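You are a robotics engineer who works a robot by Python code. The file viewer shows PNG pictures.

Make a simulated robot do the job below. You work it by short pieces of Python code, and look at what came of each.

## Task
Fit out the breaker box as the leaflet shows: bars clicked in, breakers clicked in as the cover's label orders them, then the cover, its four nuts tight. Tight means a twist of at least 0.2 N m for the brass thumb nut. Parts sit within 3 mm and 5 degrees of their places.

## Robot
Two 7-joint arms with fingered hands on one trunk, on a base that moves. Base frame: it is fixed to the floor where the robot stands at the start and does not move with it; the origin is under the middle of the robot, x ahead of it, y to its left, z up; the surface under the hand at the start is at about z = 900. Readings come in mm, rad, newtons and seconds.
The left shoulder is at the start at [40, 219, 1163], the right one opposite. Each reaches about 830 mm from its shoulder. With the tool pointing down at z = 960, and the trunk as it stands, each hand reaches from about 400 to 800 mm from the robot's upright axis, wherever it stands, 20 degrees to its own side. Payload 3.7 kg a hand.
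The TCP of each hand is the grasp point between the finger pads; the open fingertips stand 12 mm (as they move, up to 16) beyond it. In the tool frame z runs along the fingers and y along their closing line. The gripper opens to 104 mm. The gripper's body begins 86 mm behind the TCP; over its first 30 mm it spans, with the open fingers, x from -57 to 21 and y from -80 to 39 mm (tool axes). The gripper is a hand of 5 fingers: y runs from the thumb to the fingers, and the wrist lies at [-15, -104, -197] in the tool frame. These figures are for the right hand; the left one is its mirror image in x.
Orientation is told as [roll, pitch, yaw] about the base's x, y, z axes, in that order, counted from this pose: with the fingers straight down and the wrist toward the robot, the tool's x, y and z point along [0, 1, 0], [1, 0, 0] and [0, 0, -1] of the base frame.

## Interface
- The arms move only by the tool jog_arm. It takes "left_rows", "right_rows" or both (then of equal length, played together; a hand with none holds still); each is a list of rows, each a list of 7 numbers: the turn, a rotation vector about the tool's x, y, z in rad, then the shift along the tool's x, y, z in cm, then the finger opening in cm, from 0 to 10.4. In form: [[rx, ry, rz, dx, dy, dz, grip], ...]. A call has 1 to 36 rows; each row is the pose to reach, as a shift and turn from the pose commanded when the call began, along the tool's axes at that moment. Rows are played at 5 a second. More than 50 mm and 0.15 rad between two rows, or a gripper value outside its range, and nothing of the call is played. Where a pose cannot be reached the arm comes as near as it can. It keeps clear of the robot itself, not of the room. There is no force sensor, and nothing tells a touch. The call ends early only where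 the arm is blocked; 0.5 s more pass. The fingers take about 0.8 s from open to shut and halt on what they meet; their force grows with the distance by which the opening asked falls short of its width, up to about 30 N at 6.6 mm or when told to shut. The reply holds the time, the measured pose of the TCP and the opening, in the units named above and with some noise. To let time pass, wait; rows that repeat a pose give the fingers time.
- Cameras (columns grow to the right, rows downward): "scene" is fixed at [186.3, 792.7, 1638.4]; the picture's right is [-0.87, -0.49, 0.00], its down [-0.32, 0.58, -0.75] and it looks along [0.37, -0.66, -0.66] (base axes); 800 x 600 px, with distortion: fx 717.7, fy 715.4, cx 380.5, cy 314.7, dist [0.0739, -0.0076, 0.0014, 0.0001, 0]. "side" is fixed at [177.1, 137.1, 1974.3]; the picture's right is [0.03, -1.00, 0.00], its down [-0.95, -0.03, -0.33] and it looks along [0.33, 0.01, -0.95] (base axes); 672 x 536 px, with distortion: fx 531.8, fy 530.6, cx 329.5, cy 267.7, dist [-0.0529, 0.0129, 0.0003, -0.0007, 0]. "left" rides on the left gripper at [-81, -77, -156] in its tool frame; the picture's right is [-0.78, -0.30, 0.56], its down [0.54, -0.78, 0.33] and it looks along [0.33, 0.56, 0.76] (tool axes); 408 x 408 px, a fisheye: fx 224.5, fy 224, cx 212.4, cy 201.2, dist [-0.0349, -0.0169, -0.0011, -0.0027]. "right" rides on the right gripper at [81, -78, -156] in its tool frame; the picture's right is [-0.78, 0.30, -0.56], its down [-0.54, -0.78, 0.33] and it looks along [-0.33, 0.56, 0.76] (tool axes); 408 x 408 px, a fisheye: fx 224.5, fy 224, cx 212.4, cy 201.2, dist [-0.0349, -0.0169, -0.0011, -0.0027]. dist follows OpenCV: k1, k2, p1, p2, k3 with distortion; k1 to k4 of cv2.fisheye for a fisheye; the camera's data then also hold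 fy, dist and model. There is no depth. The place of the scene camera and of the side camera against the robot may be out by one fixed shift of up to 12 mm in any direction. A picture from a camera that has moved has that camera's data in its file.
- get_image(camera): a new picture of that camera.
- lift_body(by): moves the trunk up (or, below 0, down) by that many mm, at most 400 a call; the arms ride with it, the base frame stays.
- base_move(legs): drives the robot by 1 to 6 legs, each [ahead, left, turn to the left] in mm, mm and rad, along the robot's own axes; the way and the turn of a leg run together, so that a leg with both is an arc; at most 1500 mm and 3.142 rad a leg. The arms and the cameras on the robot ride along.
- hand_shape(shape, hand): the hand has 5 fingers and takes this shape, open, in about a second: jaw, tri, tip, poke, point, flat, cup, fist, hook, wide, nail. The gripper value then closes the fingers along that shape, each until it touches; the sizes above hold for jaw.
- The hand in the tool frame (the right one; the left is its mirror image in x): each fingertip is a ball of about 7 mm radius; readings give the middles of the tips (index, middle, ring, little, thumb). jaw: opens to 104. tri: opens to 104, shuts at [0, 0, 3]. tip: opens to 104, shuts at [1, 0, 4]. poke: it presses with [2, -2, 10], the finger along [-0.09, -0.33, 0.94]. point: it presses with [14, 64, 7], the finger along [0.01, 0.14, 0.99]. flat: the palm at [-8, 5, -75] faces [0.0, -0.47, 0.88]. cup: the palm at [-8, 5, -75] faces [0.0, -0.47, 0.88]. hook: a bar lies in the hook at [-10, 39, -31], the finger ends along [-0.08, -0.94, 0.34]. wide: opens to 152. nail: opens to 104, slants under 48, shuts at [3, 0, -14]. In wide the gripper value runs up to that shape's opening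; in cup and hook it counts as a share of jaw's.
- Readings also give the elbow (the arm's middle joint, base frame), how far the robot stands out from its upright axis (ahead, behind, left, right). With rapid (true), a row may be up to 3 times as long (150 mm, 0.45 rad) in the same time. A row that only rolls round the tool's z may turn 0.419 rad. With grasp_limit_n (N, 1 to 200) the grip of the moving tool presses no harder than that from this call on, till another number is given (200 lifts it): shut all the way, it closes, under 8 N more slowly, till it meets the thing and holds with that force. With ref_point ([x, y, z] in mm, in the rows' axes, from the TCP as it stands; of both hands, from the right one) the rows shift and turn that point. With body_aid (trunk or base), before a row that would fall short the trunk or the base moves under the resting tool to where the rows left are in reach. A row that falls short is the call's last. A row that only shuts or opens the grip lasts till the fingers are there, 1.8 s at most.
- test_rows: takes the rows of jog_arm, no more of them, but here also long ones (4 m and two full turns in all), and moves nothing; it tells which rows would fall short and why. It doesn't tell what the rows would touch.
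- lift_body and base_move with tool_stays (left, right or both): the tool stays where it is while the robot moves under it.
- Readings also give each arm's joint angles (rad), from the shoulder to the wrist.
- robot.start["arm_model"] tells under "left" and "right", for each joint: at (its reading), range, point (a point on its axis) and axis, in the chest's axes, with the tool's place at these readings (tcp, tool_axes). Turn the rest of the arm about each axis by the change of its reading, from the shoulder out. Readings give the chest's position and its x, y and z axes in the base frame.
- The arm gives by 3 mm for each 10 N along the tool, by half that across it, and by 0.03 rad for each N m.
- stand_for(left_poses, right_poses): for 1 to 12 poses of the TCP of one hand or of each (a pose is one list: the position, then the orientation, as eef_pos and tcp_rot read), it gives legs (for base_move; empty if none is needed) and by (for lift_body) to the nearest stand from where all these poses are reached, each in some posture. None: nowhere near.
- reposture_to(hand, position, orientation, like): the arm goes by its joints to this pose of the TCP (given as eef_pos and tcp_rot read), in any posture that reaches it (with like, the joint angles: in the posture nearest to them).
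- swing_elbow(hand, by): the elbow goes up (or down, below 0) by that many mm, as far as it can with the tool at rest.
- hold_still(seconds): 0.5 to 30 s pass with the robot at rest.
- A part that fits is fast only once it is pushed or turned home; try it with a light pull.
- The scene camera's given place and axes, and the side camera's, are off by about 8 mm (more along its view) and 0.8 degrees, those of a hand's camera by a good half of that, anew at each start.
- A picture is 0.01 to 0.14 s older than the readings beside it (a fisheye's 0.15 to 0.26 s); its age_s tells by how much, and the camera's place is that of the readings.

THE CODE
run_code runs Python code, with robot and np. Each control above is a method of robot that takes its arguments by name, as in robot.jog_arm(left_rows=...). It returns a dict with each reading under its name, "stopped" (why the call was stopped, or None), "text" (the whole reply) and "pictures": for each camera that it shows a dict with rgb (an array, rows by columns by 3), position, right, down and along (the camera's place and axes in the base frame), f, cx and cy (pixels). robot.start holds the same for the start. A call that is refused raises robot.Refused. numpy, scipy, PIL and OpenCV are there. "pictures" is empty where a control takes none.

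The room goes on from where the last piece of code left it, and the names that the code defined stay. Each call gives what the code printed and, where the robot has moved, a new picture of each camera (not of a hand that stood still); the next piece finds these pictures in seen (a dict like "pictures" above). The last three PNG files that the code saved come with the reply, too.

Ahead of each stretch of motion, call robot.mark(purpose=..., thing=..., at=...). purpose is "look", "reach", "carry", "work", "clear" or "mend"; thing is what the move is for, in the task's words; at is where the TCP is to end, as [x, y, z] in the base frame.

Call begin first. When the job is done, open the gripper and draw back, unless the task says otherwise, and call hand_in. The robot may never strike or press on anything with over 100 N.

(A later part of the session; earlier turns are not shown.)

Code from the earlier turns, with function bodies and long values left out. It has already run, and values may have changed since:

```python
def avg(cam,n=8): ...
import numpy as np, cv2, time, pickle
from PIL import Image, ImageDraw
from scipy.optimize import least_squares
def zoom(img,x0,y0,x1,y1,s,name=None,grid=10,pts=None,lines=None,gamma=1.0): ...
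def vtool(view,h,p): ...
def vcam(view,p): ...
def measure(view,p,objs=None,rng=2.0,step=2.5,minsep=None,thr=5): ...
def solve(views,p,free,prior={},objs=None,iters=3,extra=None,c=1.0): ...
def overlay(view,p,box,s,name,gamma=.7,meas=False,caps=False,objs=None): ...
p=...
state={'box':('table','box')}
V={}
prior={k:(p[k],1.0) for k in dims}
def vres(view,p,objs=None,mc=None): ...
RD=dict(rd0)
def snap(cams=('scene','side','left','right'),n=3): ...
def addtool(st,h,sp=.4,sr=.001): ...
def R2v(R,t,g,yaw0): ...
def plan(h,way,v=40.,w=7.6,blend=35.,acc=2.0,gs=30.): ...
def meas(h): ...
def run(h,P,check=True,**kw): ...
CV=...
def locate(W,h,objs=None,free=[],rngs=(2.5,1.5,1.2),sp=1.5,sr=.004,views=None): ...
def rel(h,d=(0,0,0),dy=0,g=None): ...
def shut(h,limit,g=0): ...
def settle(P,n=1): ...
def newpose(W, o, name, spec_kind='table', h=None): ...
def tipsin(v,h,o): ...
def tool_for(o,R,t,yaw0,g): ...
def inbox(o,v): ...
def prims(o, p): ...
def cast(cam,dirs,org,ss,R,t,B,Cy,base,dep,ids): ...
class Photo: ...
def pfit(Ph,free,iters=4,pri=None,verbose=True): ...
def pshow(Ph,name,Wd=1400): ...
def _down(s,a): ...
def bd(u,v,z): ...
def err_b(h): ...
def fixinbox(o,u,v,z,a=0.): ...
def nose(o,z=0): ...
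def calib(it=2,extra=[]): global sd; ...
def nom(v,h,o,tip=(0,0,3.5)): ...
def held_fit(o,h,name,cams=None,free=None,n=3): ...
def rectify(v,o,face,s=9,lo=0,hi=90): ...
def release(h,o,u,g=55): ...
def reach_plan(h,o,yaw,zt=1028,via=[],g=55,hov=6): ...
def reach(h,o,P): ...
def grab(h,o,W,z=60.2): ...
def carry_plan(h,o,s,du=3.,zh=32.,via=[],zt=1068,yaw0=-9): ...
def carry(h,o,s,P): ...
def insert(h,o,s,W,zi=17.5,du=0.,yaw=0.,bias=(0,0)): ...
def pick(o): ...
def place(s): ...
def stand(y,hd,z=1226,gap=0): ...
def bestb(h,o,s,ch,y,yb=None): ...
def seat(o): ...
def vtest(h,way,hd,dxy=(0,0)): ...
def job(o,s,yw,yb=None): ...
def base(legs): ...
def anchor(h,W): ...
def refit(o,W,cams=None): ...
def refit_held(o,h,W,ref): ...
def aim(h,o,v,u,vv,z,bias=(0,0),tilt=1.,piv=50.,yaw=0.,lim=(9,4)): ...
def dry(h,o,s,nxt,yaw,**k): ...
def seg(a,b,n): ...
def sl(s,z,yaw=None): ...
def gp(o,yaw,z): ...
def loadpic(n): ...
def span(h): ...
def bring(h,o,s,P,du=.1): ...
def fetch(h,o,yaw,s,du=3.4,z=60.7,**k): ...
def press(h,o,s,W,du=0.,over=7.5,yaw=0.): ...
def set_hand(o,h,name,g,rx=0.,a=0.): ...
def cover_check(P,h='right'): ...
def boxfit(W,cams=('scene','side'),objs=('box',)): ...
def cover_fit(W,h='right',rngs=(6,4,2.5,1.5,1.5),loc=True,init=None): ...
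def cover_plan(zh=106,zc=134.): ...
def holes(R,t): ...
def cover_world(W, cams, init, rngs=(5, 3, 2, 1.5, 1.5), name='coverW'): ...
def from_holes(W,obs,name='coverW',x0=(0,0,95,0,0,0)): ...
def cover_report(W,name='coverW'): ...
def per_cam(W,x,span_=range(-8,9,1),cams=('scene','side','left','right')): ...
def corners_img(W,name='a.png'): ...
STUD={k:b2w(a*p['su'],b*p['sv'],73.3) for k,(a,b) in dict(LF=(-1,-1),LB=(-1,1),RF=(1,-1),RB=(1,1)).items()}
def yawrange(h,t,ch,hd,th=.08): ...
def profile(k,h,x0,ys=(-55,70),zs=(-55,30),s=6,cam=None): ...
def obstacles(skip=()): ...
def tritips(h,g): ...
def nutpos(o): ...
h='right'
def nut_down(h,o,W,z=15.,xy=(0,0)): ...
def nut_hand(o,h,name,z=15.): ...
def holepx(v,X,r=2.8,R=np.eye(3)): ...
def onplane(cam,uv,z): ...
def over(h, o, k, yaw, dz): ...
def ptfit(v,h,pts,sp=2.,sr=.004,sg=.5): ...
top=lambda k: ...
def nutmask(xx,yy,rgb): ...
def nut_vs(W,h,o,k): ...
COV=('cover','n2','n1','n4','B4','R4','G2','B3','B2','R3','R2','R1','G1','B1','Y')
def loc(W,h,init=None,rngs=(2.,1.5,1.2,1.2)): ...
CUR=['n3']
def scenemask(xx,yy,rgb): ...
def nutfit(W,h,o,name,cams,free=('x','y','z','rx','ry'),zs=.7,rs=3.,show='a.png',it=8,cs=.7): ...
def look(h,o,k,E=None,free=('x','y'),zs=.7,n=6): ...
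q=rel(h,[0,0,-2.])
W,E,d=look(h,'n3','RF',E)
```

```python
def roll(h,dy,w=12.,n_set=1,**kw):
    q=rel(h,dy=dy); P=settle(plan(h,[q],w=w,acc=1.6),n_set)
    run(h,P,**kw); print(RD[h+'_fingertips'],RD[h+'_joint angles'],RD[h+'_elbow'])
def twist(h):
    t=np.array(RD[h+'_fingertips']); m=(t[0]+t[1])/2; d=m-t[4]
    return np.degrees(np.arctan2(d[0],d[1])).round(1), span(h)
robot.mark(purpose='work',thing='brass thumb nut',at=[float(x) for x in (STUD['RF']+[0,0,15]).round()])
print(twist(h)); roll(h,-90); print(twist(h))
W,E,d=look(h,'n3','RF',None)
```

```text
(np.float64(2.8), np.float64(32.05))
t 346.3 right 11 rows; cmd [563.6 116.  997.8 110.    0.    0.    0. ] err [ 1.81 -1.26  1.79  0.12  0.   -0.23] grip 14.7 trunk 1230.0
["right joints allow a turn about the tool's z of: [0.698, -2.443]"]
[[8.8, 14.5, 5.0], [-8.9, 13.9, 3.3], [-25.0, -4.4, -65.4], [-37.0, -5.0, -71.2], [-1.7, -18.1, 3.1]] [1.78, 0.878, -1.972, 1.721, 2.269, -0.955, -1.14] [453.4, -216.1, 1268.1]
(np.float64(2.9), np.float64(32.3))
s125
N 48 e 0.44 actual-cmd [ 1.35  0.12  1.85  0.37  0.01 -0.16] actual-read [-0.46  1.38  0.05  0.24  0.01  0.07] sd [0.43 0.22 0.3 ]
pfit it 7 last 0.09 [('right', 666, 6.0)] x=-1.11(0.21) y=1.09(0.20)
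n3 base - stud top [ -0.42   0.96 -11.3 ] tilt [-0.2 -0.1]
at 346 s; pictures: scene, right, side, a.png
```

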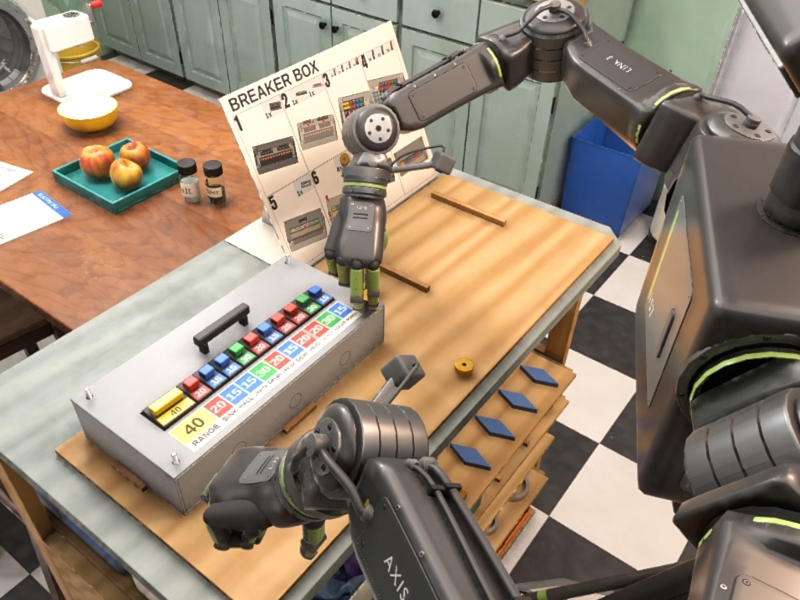

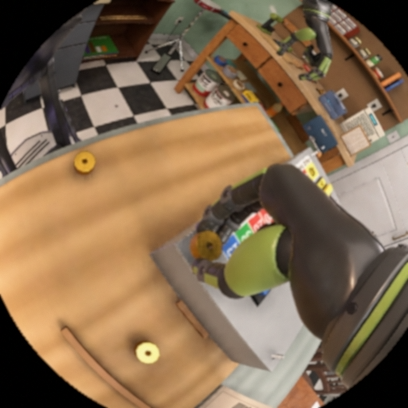

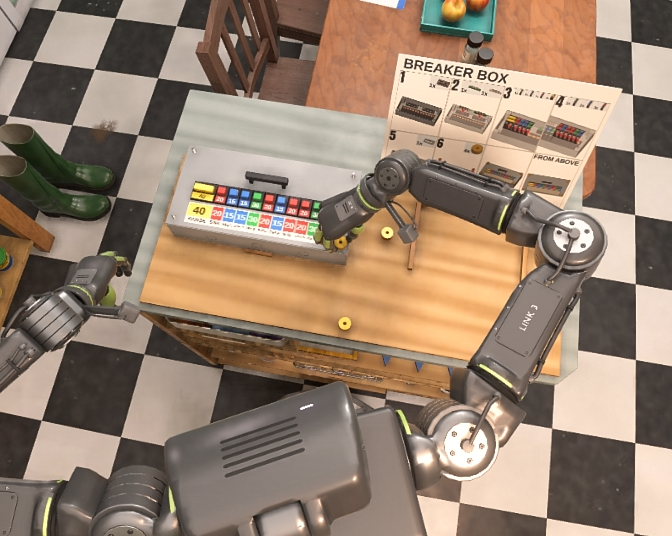

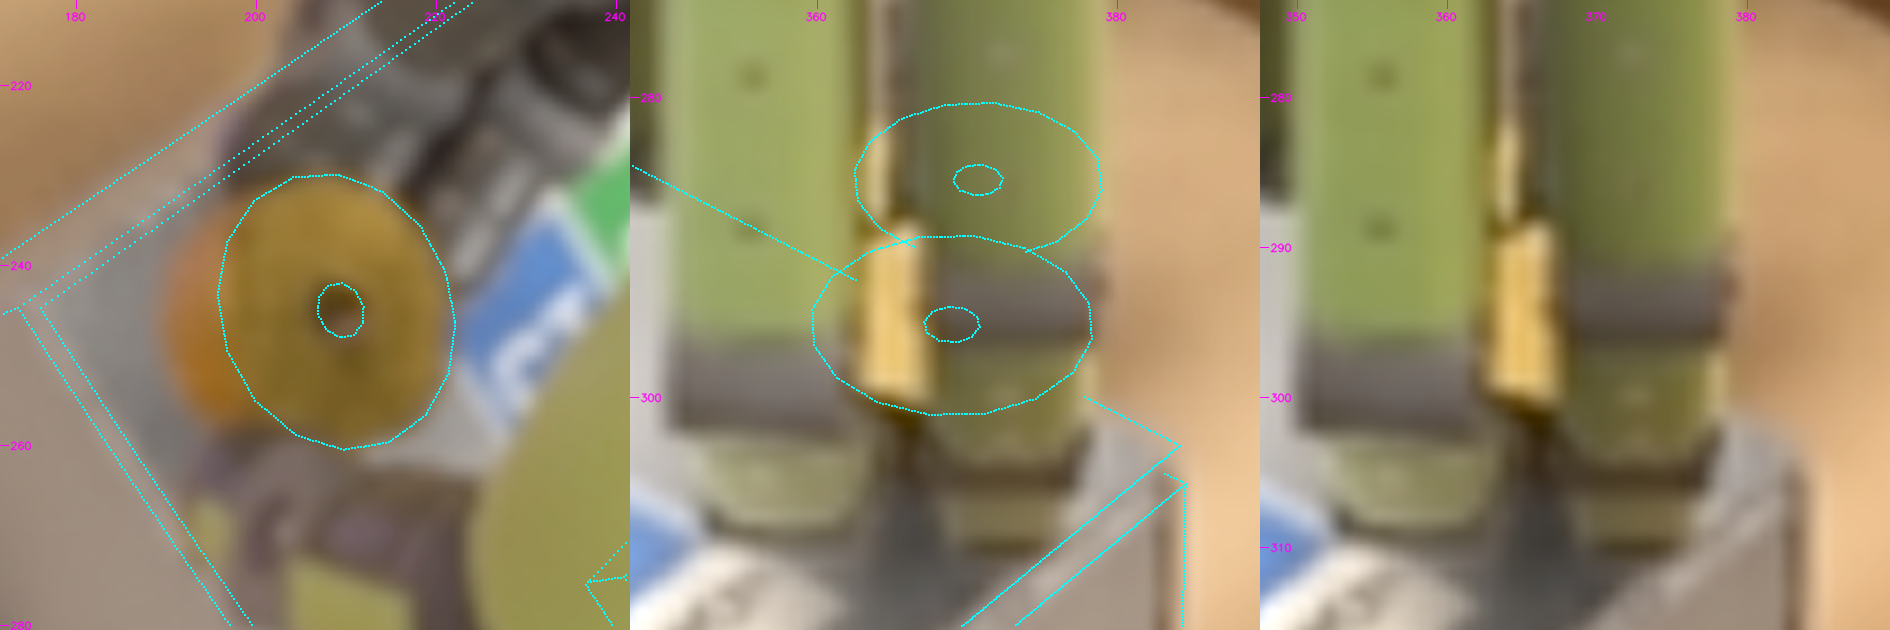

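```python
roll(h,-180,w=15.); print(twist(h))
W,E,d=look(h,'n3','RF',None)
```

```text
t 349.5 right 15 rows; cmd [563.6 116.  997.8 -70.    0.    0.    0. ] err [-2.19 -0.76 -0.21 -0.07 -0.11 -0.11] grip 15.6 trunk 1232.4
["right joints allow a turn about the tool's z of: [0.524, -2.269]"]
[[8.8, 14.5, 5.0], [-8.9, 13.9, 3.3], [-25.0, -4.4, -65.4], [-37.0, -5.0, -71.2], [-2.1, -16.8, 3.3]] [1.85, 0.37, -2.028, 1.812, 1.555, -1.789, 2.831] [495.8, -69.4, 1306.5]
(np.float64(3.8), np.float64(31.0))
s126
N 184 e 0.89 actual-cmd [-1.7  -0.66 -1.43  0.18 -0.24 -0.66] actual-read [ 0.49  0.1  -1.22  0.25 -0.13 -0.55] sd [0.1  0.18 0.23]
pfit it 2 last 0.04 [('right', 702, 6.1)] x=-0.41(0.15) y=1.80(0.20)
n3 base - stud top [ -1.23  -2.14 -14.57] tilt [0.5 0.5]
at 350 s; pictures: scene, right, side, a.png
```

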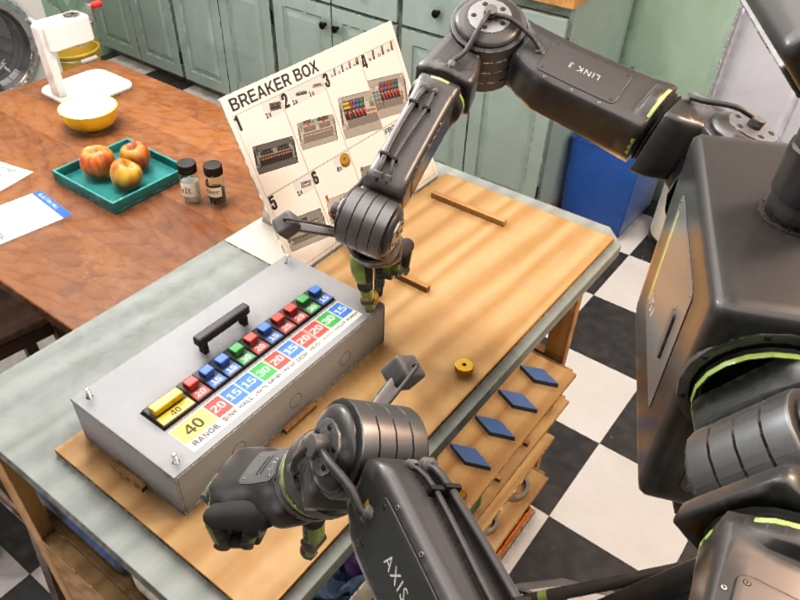

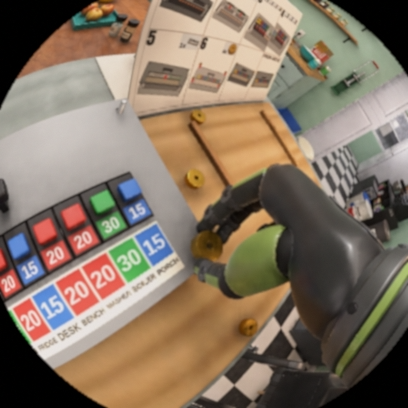

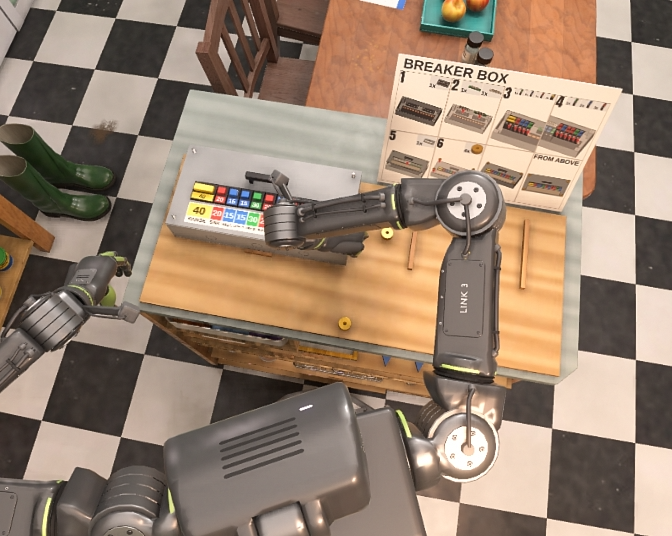

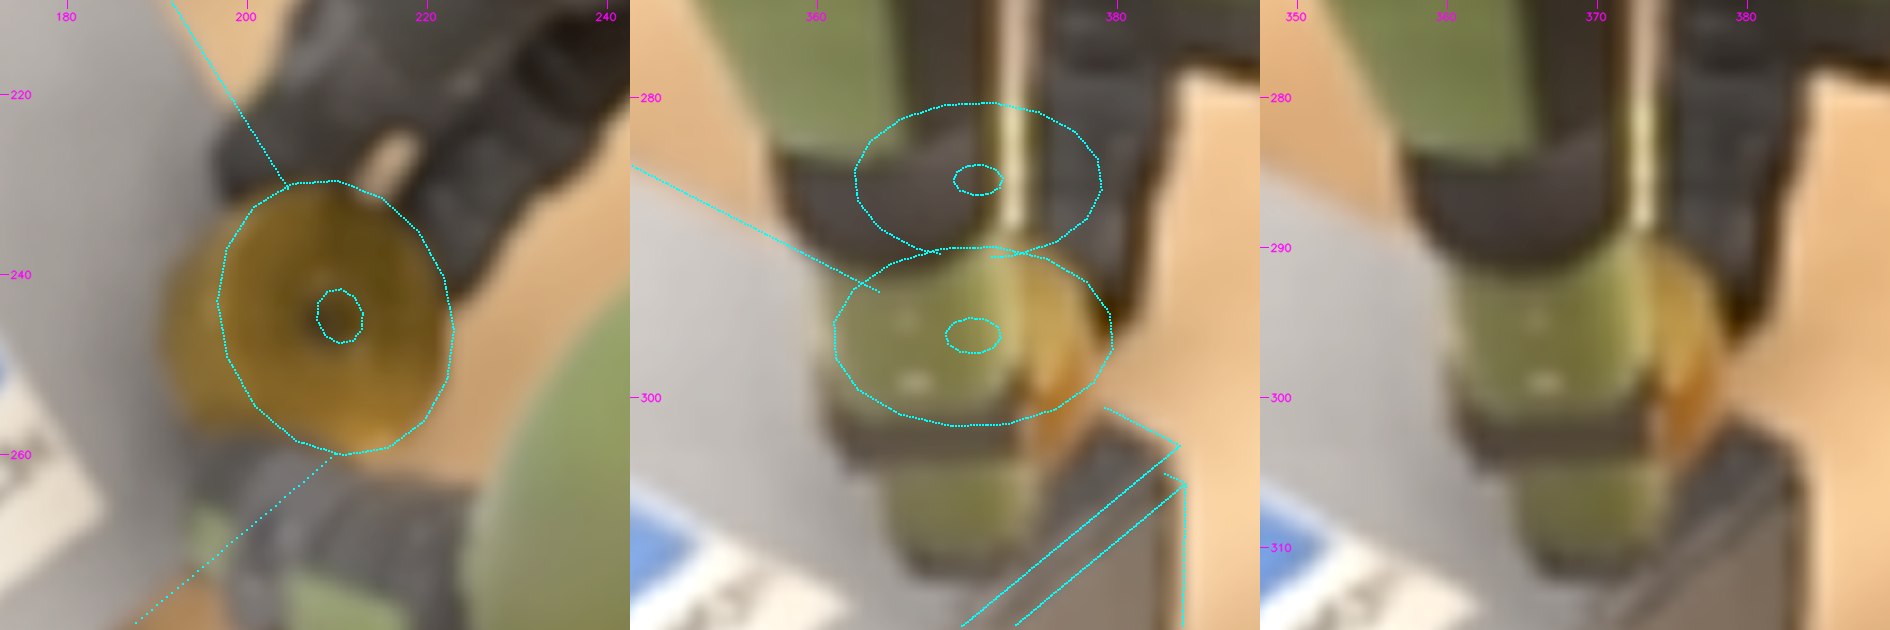

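```python
def loc(W,h,init=None,rngs=(2.,1.5,1.2,1.2),tries=True):
    import io,contextlib
    v=W[h]; ks=addtool(v['st'],h,2.5,.004); objs=tuple(o for o in COV if state[o][0]!='hand' and o!=CUR[0]); best=None
    st=[np.zeros(3)]+([np.array(s_,float) for s_ in[(1.8,0,0),(-1.8,0,0),(0,1.8,0),(0,-1.8,0),(0,0,2),(0,0,-2)]] if tries else [])
    for s0 in st:
        for k,a in zip(ks,np.r_[s0,0,0,0]): p[k]=a
        for r in rngs:
            measure(v,p,objs=objs,rng=r); sd,N,e=solve([v],p,ks,prior,objs=objs,iters=2)
        r=vres(v,p,objs); sc=np.exp(-.5*(r/.7)**2).sum()
        if best is None or sc>best[0]: best=(sc,[p[k] for k in ks],N,e,[sd[k] for k in ks])
    for k,a in zip(ks,best[1]): p[k]=a
    measure(v,p,objs=objs,rng=1.2)
    m=R2v(*vtool(v,h,p),0,CV[h][3]); print('loc score %.0f N %d e %.2f'%(best[0],best[2],best[3]),'actual-cmd',(m-CV[h])[:6].round(2),'-read',(m-meas(h))[:6].round(2),'sd',np.round(best[4][:3],2))
    return (m-CV[h])[:3]
E=loc(W,h); overlay(W[h],p,(0,90,300,390),4,'a.png')
nutfit(W,h,'n3','n3H126b',(h,),free=('x','y'),show='b.png'); nut_vs(W,h,'n3','RF')
```

```text
loc score 159 N 226 e 0.59 actual-cmd [-1.41 -1.62 -1.63  1.04 -0.5  -0.44] -read [ 0.78 -0.86 -1.42  1.11 -0.38 -0.33] sd [0.08 0.14 0.18]
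pfit it 1 last 0.01 [('right', 698, 6.0)] x=-0.26(0.16) y=1.94(0.25)
n3 base - stud top [ -0.93  -3.31 -14.75] tilt [0.2 0.6]
at 350 s; pictures: a.png, b.png
```

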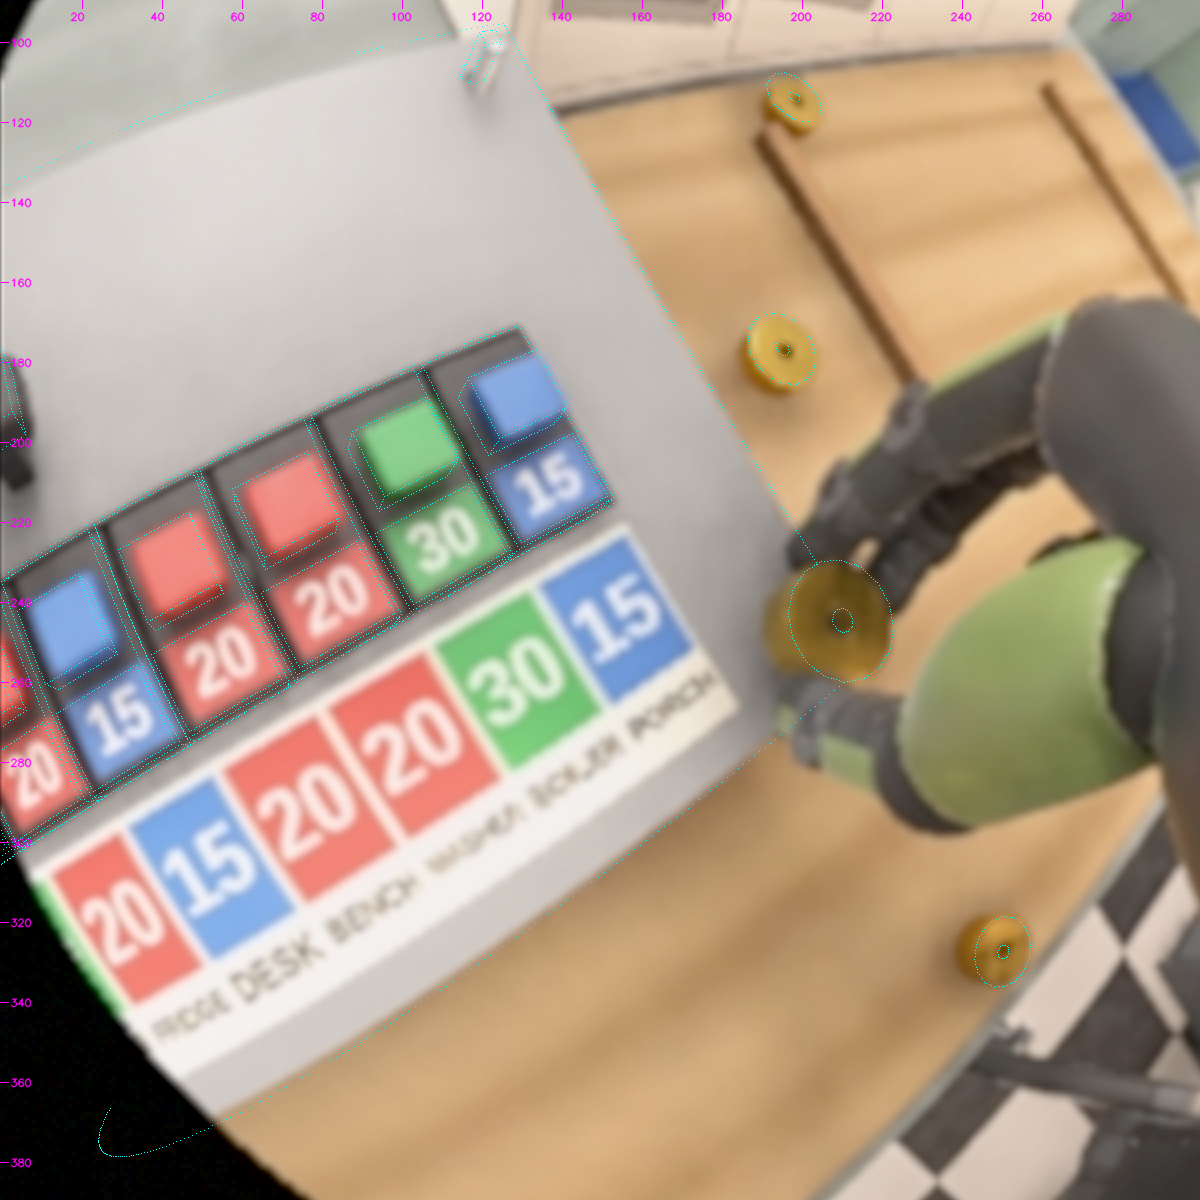

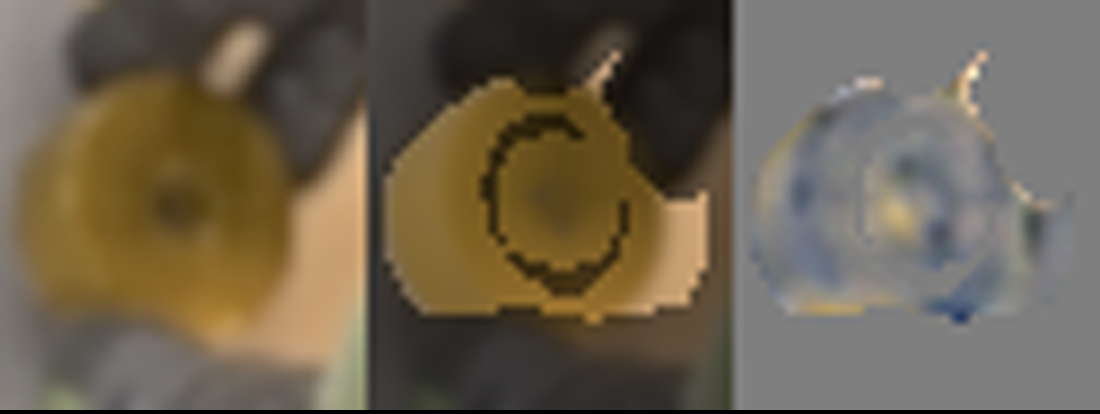

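```python
def shift(a,b,box):
    x0,y0,x1,y1=box; A=a[y0:y1,x0:x1].astype(np.float32).mean(2); B=b.astype(np.float32).mean(2)
    A=cv2.GaussianBlur(A,(0,0),.8); B=cv2.GaussianBlur(B,(0,0),.8); yy,xx=np.mgrid[y0:y1,x0:x1].astype(np.float32)
    def f(q): return (cv2.remap(B,xx+np.float32(q[0]),yy+np.float32(q[1]),cv2.INTER_CUBIC)*q[2]+q[3]-A)[2:-2,2:-2].ravel()
    def J(q): return np.stack([(f(q+e)-f(q-e))/(2*e.sum()) for e in np.diag([.25,.25,.01,1])],1)
    return least_squares(f,[0,0,1,0],jac=J,loss='soft_l1',f_scale=6).x[:2].round(2)
Wn=snap(('scene','side'),n=6)
def boxmoved(ref,now):
    for nm,b in [('left brk',(140,365,240,450)),('right brk',(280,282,335,335)),('LB corner',(68,382,100,410)),('n1',(450,352,480,382))]:
        print(nm,shift(V[ref+'scene']['rgb'],now['rgb'],b),end='; ')
    print()
for k in('s115','s119','s124','s125','s126'): print(k,end=' '); boxmoved('s113',V[k+'scene'])
boxmoved('s113',Wn['scene'])
print(shift(V['s113side']['rgb'],Wn['side']['rgb'],(165,180,255,235)))
```

```text
s127
s115 left brk [-0.01 -0.04]; right brk [-0.08 -0.02]; LB corner [ 0.01 -0.07]; n1 [-0.17 -0.67]; 
s119 left brk [ 0.01 -0.02]; right brk [0.04 0.02]; LB corner [-0.   -0.08]; n1 [-0.06 -0.05]; 
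s124 left brk [ 0.02 -0.05]; right brk [0.04 0.01]; LB corner [-0.01 -0.14]; n1 [-0.03 -0.07]; 
s125 left brk [ 0.04 -0.05]; right brk [ 0.02 -0.07]; LB corner [ 0.03 -0.2 ]; n1 [-0.14 -0.13]; 
s126 left brk [ 0.05 -0.06]; right brk [ 0.05 -0.03]; LB corner [ 0.1  -0.08]; n1 [-0.19 -0.02]; 
left brk [ 0.05 -0.05]; right brk [ 0.05 -0.03]; LB corner [ 0.09 -0.07]; n1 [-0.2  -0.03]; 
[0.   0.02]
at 350 s; pictures: none, as the robot has not moved
```

```python
def back(h,dy,g=38,w=22.,limit=15,dz=0,shut_=True):
    c=CV[h].copy(); o=rel(h,g=g); CV[h]=o.copy(); P=plan(h,[rel(h,dy=dy)],w=w,acc=1.6); CV[h]=c
    s_=P[-1].copy(); s_[6]=0
    run(h,np.vstack([o,P,P[-1]]+([s_] if shut_ else [])),grasp_limit_n=limit); print(RD[h+'_fingertips'],RD[h+'_joint angles'],RD[h+'_elbow'])
back(h,275); print(twist(h))
W,E,d=look(h,'n3','RF',None)
```

```text
t 355.6 right 18 rows; cmd [563.6 116.  997.8 205.    0.    0.    0. ] err [-0.59 -0.66  0.29 -0.1   0.06  0.17] grip 17.2 trunk 1228.9
["right joints allow a turn about the tool's z of: [2.269, -0.698]"]
[[7.7, 14.9, 4.2], [-7.8, 14.4, 3.8], [-25.1, -6.9, -59.3], [-36.1, -6.5, -65.9], [-0.5, -18.0, 3.2]] [1.672, 0.415, -1.859, 1.314, 2.131, -1.862, -2.445] [505.0, -78.6, 1254.9]
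(np.float64(0.8), np.float64(32.65))
s128
loc score 101 N 137 e 0.50 actual-cmd [-0.06  1.28 -0.99 -0.02  0.02  0.12] -read [ 0.53  1.95 -1.28  0.08 -0.04 -0.05] sd [0.23 0.11 0.28]
pfit it 7 last 0.10 [('right', 709, 9.8)] x=0.71(0.24) y=2.86(0.33)
n3 base - stud top [ -3.33   0.89 -14.13] tilt [-0.1  0.1]
at 356 s; pictures: scene, right, side, a.png
```

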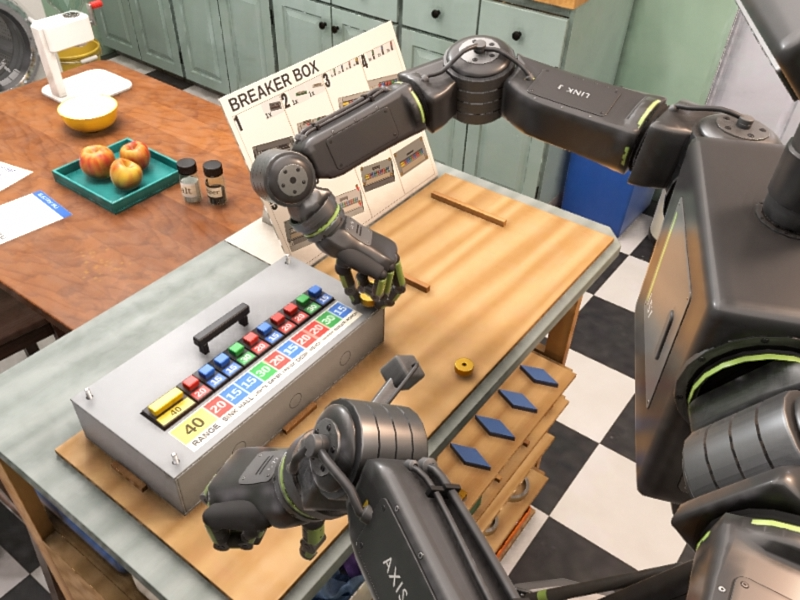

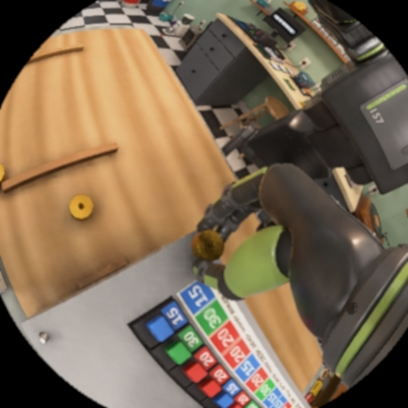

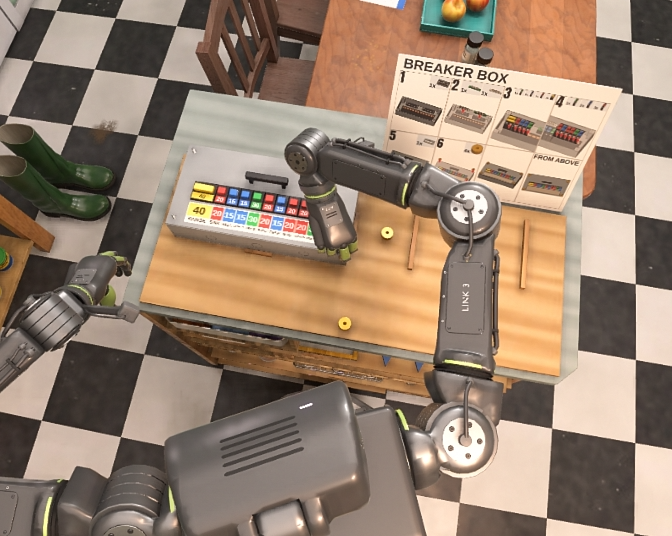

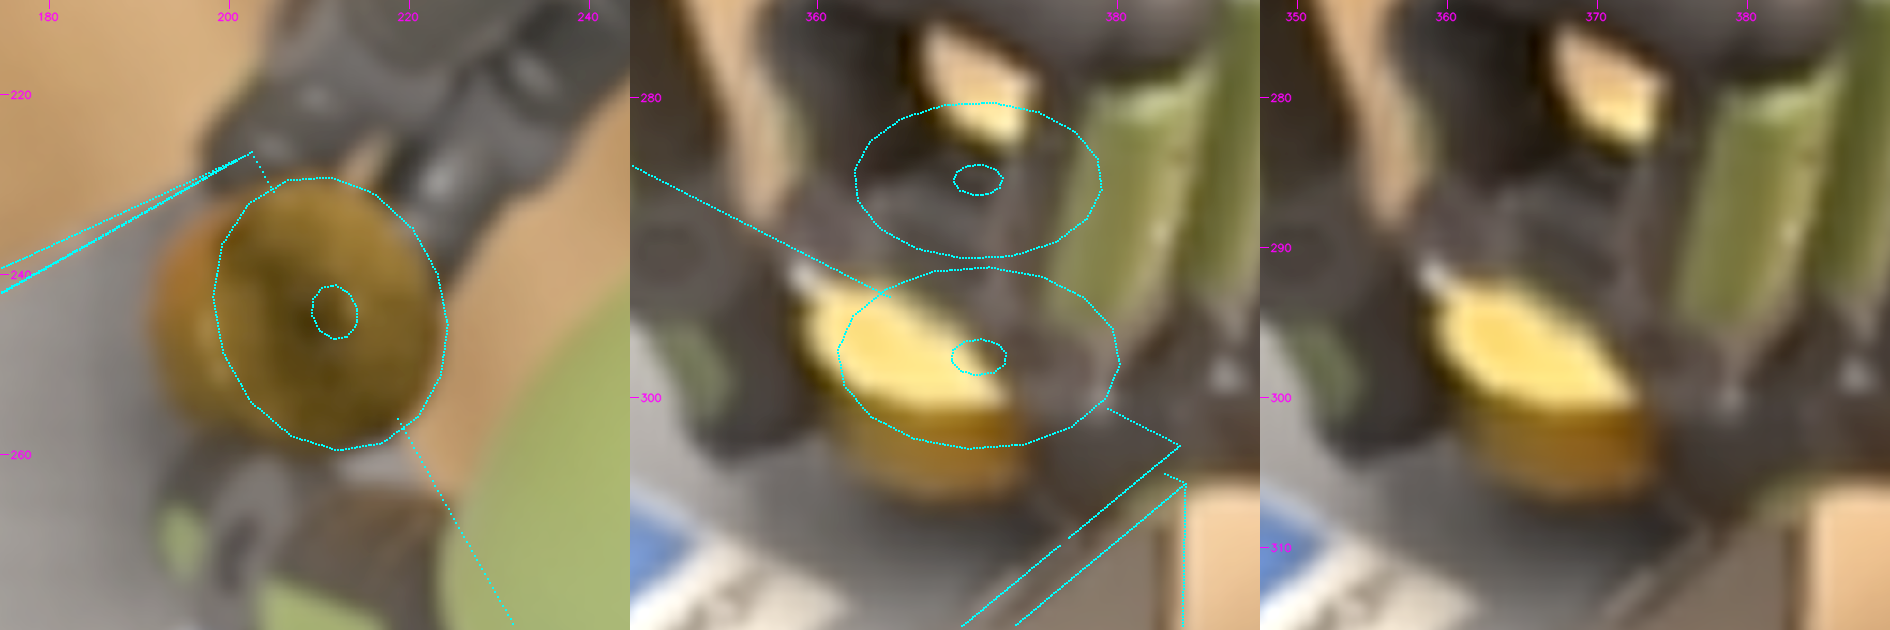

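```python
def edge_y(rgb,x0,x1,y0,y1):
    g=(rgb[y0:y1,x0:x1].astype(float).mean(1)); g=g[:,1]+g[:,0]*.5; d=-(np.diff(g)); j=d.argmax(); lo,hi=max(j-2,0),min(j+3,len(d)); w=np.maximum(d[lo:hi],0)**2
    return y0+.5+(np.arange(lo,hi)*w).sum()/w.sum()
def front_y(v,X,x0,x1):
    cam=vcam(v,p); a=np.linspace(0,2*np.pi,721); u=cam.proj(X+np.stack([np.cos(a),np.sin(a),0*a],1)*p['ur']); c=cam.proj(X); u=u[u[:,1]>c[1]]; o=np.argsort(u[:,0])
    return np.interp(np.arange(x0,x1),u[o,0],u[o,1]).mean()
v=V['s113scene']; print('n2',edge_y(v['rgb'],368,373,286,296),front_y(v,nutpos('n2')+[0,0,15.1],368,373))
print('n1',edge_y(v['rgb'],461,467,367,376),front_y(v,nutpos('n1')+[0,0,15.1],461,467))
print('n3',edge_y(v['rgb'],384,390,256,264),front_y(v,nutpos('n3')+[0,0,15.1],384,390))
f0=front_y(v,STUD['RF']+[0,0,15.1],366,371); f1=front_y(v,STUD['RF']+[0,0,16.1],366,371); print(f0,f1)
for k in('s119','s121','s122','s123','s124','s128'):
    y=edge_y(V[k+'scene']['rgb'],366,371,289 if k=='s119' else 294,305); print(k,round(y,2),'gap',round((y-f0)/(f1-f0),2))
```

```text
n2 290.41967200995555 290.5365962920288
n1 370.7379282957521 370.7481810183579
n3 259.93401021878685 260.0264441087268
302.34074876070076 301.797451542424
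s119 292.52 gap 18.07
s121 296.12 gap 11.46
s122 298.56 gap 6.96
s123 300.19 gap 3.96
s124 300.2 gap 3.95
s128 300.52 gap 3.35
at 356 s; pictures: none, as the robot has not moved
```

```python
def back(h,dy,g=38,w=23.,limit=15,d=(0,0,0),shut_=True):
    c=CV[h].copy(); o=rel(h,g=g); CV[h]=o.copy(); P=plan(h,[rel(h,dy=dy)],w=w,acc=1.4); CV[h]=c
    e=P[-1].copy(); e[:3]+=d; s_=e.copy(); s_[6]=0
    run(h,np.vstack([o,P,e]+([s_] if shut_ else [])),grasp_limit_n=limit); print('  tips',[RD[h+'_fingertips'][i] for i in(0,1,4)],twist(h))
def roll(h,dy,w=12.,n_set=0,**kw):
    q=rel(h,dy=dy); P=plan(h,[q],w=w,acc=1.6)
    if n_set: P=settle(P,n_set)
    run(h,P,**kw); print('  tips',[RD[h+'_fingertips'][i] for i in(0,1,4)],twist(h))
def gapRF():
    im=avg('scene',6)['rgb']; y=edge_y(im,366,371,295,306); return round((y-f0)/(f1-f0),2)
TURN={'n3':270.}
for i in range(3):
    dy=-(CV[h][3]+80); roll(h,dy,w=20.); TURN['n3']-=dy
    if abs(twist(h)[0])>8: print('twist'); break
    back(h,205-CV[h][3],d=(0,0,-.3)); g=gapRF(); print('turned',TURN['n3'],'gap',g)
    if g<1.3: break
W,E,d=look(h,'n3','RF',None)
```

```text
t 359.4 right 16 rows; cmd [563.6 116.  997.8 -80.    0.    0.    0. ] err [-2.39 -1.36 -0.91  0.07 -0.17 -0.4 ] grip 16.8 trunk 1230.7
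["right joints allow a turn about the tool's z of: [0.349, -2.443]"]
  tips [[9.2, 15.1, 3.9], [-8.3, 13.2, 4.0], [0.1, -17.3, 3.9]] (np.float64(0.6), np.float64(31.45))
t 365.5 right 17 rows; cmd [563.6 116.  997.5 205.    0.    0.    0. ] err [-0.29 -0.36 -1.81 -0.21 -0.34  0.17] grip 18.4 trunk 1232.7
["right joints allow a turn about the tool's z of: [2.269, -0.698]"]
  tips [[9.2, 15.1, 3.9], [-9.2, 13.9, 4.0], [0.1, -17.3, 3.9]] (np.float64(-0.2), np.float64(31.8))
turned 555.0 gap 2.59
t 369.4 right 16 rows; cmd [563.6 116.  997.5 -80.    0.    0.    0. ] err [ 1.31 -1.46 -0.91  0.07  0.    0.29] grip 17.2 trunk 1231.8
["right joints allow a turn about the tool's z of: [0.349, -2.269]"]
  tips [[9.2, 15.1, 3.9], [-9.2, 13.9, 4.0], [-1.1, -18.4, 3.0]] (np.float64(1.9), np.float64(32.9))
t 376.0 right 17 rows; cmd [563.6 116.  997.2 205.    0.    0.    0. ] err [-0.19 -0.66 -2.41 -0.04  0.06  0.06] grip 19.4 trunk 1230.7
["right joints allow a turn about the tool's z of: [2.269, -0.698]"]
  tips [[8.8, 13.7, 4.3], [-8.2, 14.8, 3.0], [-0.1, -18.4, 3.3]] (np.float64(0.7), np.float64(32.65))
turned 840.0 gap 1.87
t 380.0 right 16 rows; cmd [563.6 116.  997.2 -80.    0.    0.    0. ] err [ 0.21 -0.66 -2.31  0.02 -0.46  0.23] grip 18.1 trunk 1229.9
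["right joints allow a turn about the tool's z of: [0.349, -2.269]"]
  tips [[7.8, 15.3, 3.5], [-9.8, 14.9, 4.6], [0.2, -18.4, 2.2]] (np.float64(-2.1), np.float64(33.5))
t 386.1 right 17 rows; cmd [563.6 116.  996.9 205.    0.    0.    0. ] err [-0.29  0.74 -1.41  0.01 -0.23 -0.11] grip 16.9 trunk 1228.5
["right joints allow a turn about the tool's z of: [2.269, -0.698]"]
  tips [[9.0, 15.1, 4.3], [-8.1, 13.9, 4.1], [-0.6, -18.0, 2.9]] (np.float64(1.9), np.float64(32.5))
turned 1125.0 gap 1.13
s129
loc score 105 N 140 e 0.48 actual-cmd [ 0.55  1.13 -1.1   0.16 -0.1  -0.1 ] -read [0.84 0.4  0.31 0.15 0.13 0.01] sd [0.23 0.11 0.27]
pfit it 6 last 0.03 [('right', 711, 10.0)] x=0.27(0.24) y=3.47(0.45)
n3 base - stud top [ -3.14   0.11 -15.13] tilt [ 0.1 -0.1]
at 386 s; pictures: scene, side, a.png
```

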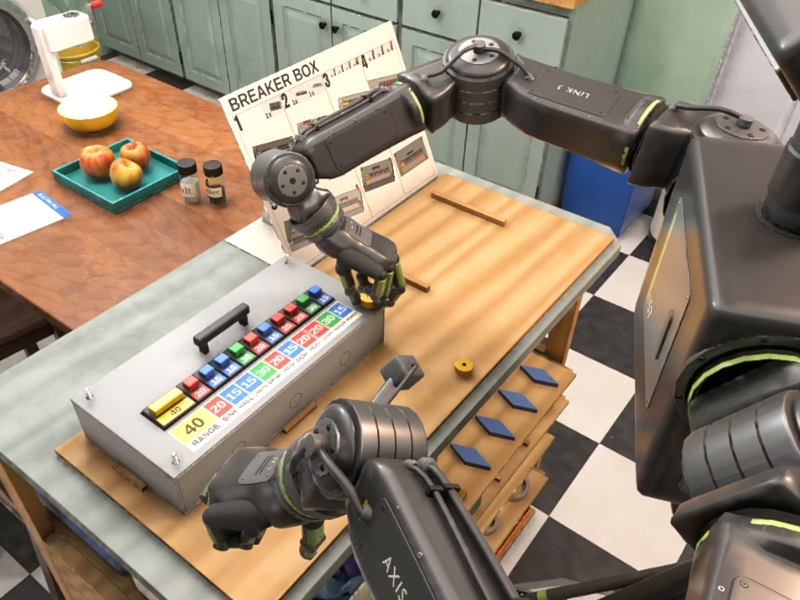

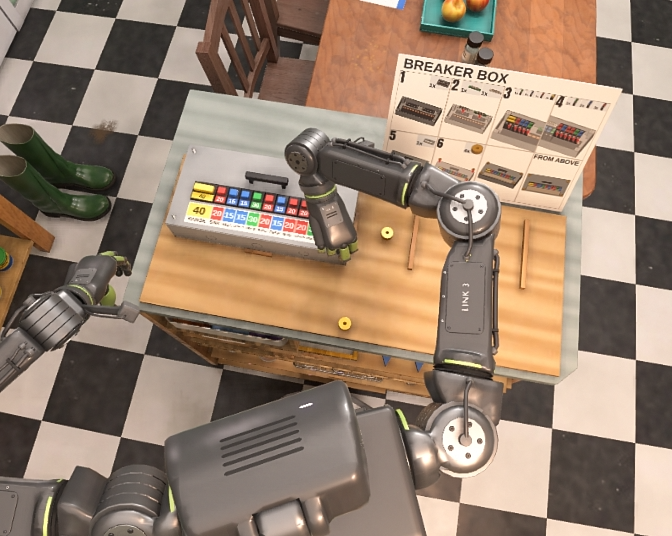

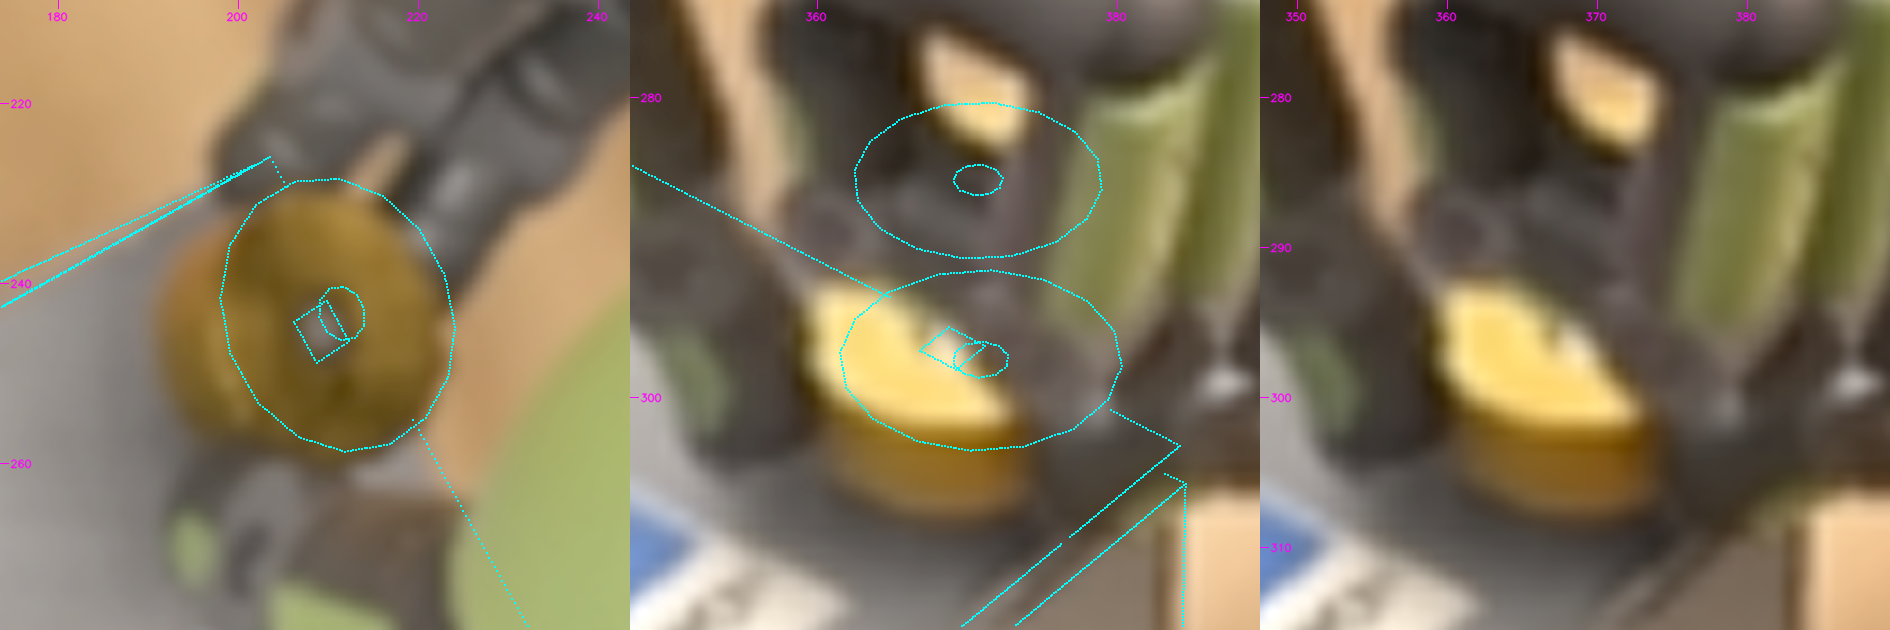

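```python
SEQ=[V['s129right']['rgb']]
def fing(ims,name='a.png'):
    t=[zoom(i,180,205,250,295,5,None,gamma=.7) for i in ims[-5:]]; Image.fromarray(np.hstack(t)).save(name)
for dy in(-115,-85,-85):
    roll(h,dy,w=17.,n_set=1); TURN['n3']-=dy; SEQ.append(avg(h,4)['rgb']); print(TURN['n3'])
    if abs(twist(h)[0])>6: break
fing(SEQ)
```

```text
t 388.4 right 10 rows; cmd [563.6 116.  996.9  90.    0.    0.    0. ] err [ 1.21 -0.76 -1.81  0.01  0.11  0.29] grip 15.8 trunk 1228.7
["right joints allow a turn about the tool's z of: [0.349, -2.793]"]
  tips [[9.0, 15.1, 4.3], [-8.1, 13.9, 4.1], [-0.6, -18.0, 2.9]] (np.float64(1.9), np.float64(32.5))
1240.0
t 390.3 right 8 rows; cmd [563.6 116.  996.9   5.    0.    0.    0. ] err [ 0.31 -3.46 -1.31 -0.19 -0.06  0.17] grip 16.6 trunk 1229.5
["right joints allow a turn about the tool's z of: [1.571, -4.189]"]
  tips [[9.4, 16.4, 5.0], [-8.1, 13.9, 4.1], [1.3, -16.6, 3.2]] (np.float64(-1.2), np.float64(31.75))
1325.0
t 392.3 right 8 rows; cmd [563.6 116.  996.9 -80.    0.    0.    0. ] err [ 0.01 -0.16 -0.81  0.13 -0.17 -0.17] grip 15.7 trunk 1230.9
["right joints allow a turn about the tool's z of: [0.349, -2.269]"]
  tips [[9.2, 14.6, 3.7], [-8.3, 14.0, 3.8], [-0.7, -18.5, 3.1]] (np.float64(2.0), np.float64(32.8))
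1410.0
at 392 s; pictures: scene, right, side, a.png
```

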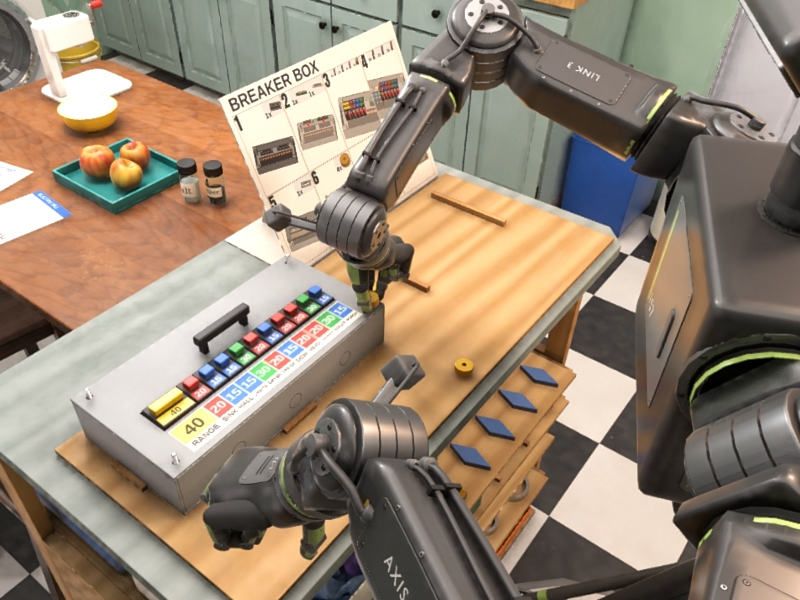

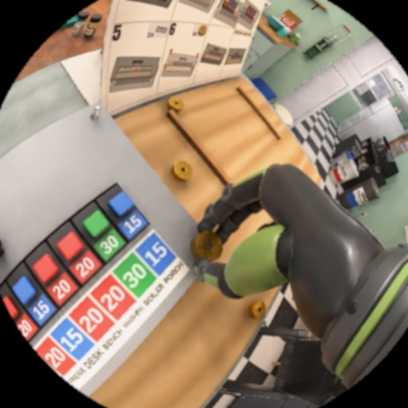

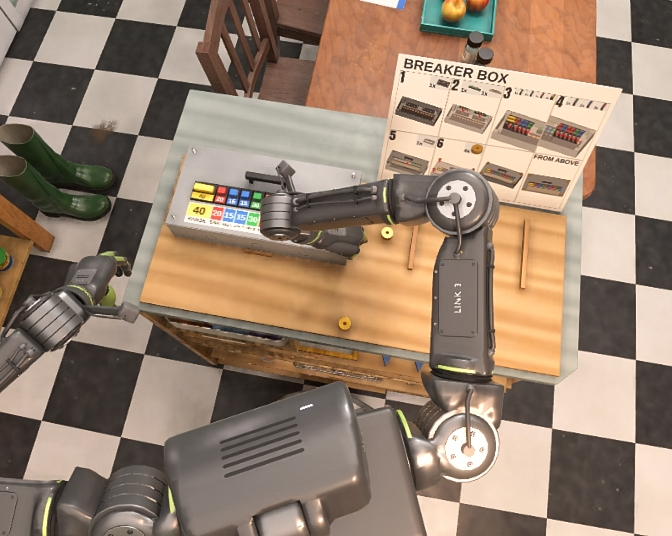

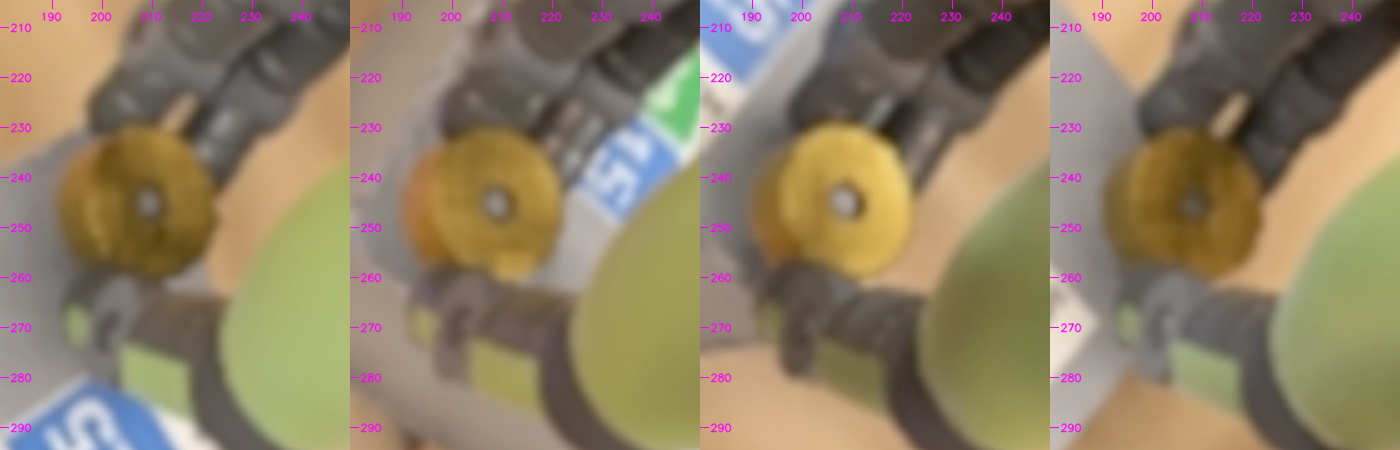

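```python
back(h,205-CV[h][3],d=(0,0,-.2)); g=gapRF(); print('turned',TURN['n3'],'gap',g)
SEQ=[avg(h,4)['rgb']]; t0=twist(h)[0]
for dy in(-60,-55,-55,-55):
    roll(h,dy,w=14.,n_set=1); TURN['n3']-=dy; SEQ.append(avg(h,4)['rgb']); print(TURN['n3'])
    if abs(twist(h)[0])>5: break
fing(SEQ)
```

```text
t 398.3 right 17 rows; cmd [563.6 116.  996.7 205.    0.    0.    0. ] err [-1.99 -1.06 -0.01 -0.16  0.06 -0.06] grip 18.4 trunk 1231.3
["right joints allow a turn about the tool's z of: [2.269, -0.698]"]
  tips [[9.0, 16.1, 4.2], [-9.1, 15.9, 3.5], [0.3, -17.5, 3.3]] (np.float64(-0.6), np.float64(33.5))
turned 1410.0 gap 0.23
t 400.0 right 7 rows; cmd [563.6 116.  996.7 145.    0.    0.    0. ] err [-1.69 -1.06 -0.41  0.07 -0.17  0.06] grip 16.7 trunk 1232.1
["right joints allow a turn about the tool's z of: [1.222, -1.745]"]
  tips [[8.5, 15.2, 4.2], [-9.2, 15.7, 3.5], [-1.1, -18.7, 3.3]] (np.float64(1.3), np.float64(34.15))
1470.0
t 401.7 right 7 rows; cmd [563.6 116.  996.7  90.    0.    0.    0. ] err [ 0.41 -2.46 -0.61  0.3  -0.06  0.29] grip 16.0 trunk 1230.5
["right joints allow a turn about the tool's z of: [0.349, -2.793]"]
  tips [[8.5, 15.2, 4.2], [-8.7, 14.9, 4.0], [-2.7, -16.9, 3.0]] (np.float64(4.7), np.float64(31.95))
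1525.0
t 403.3 right 7 rows; cmd [563.6 116.  996.7  35.    0.    0.    0. ] err [ 3.31 -6.36 -0.21  0.07 -0.34 -0.29] grip 14.1 trunk 1232.4
["right joints allow a turn about the tool's z of: [2.094, -3.665]"]
  tips [[9.3, 17.6, 5.2], [-10.4, 10.4, 1.9], [-4.0, -14.5, 2.2]] (np.float64(6.9), np.float64(28.5))
1580.0
at 403 s; pictures: scene, right, side, a.png
```

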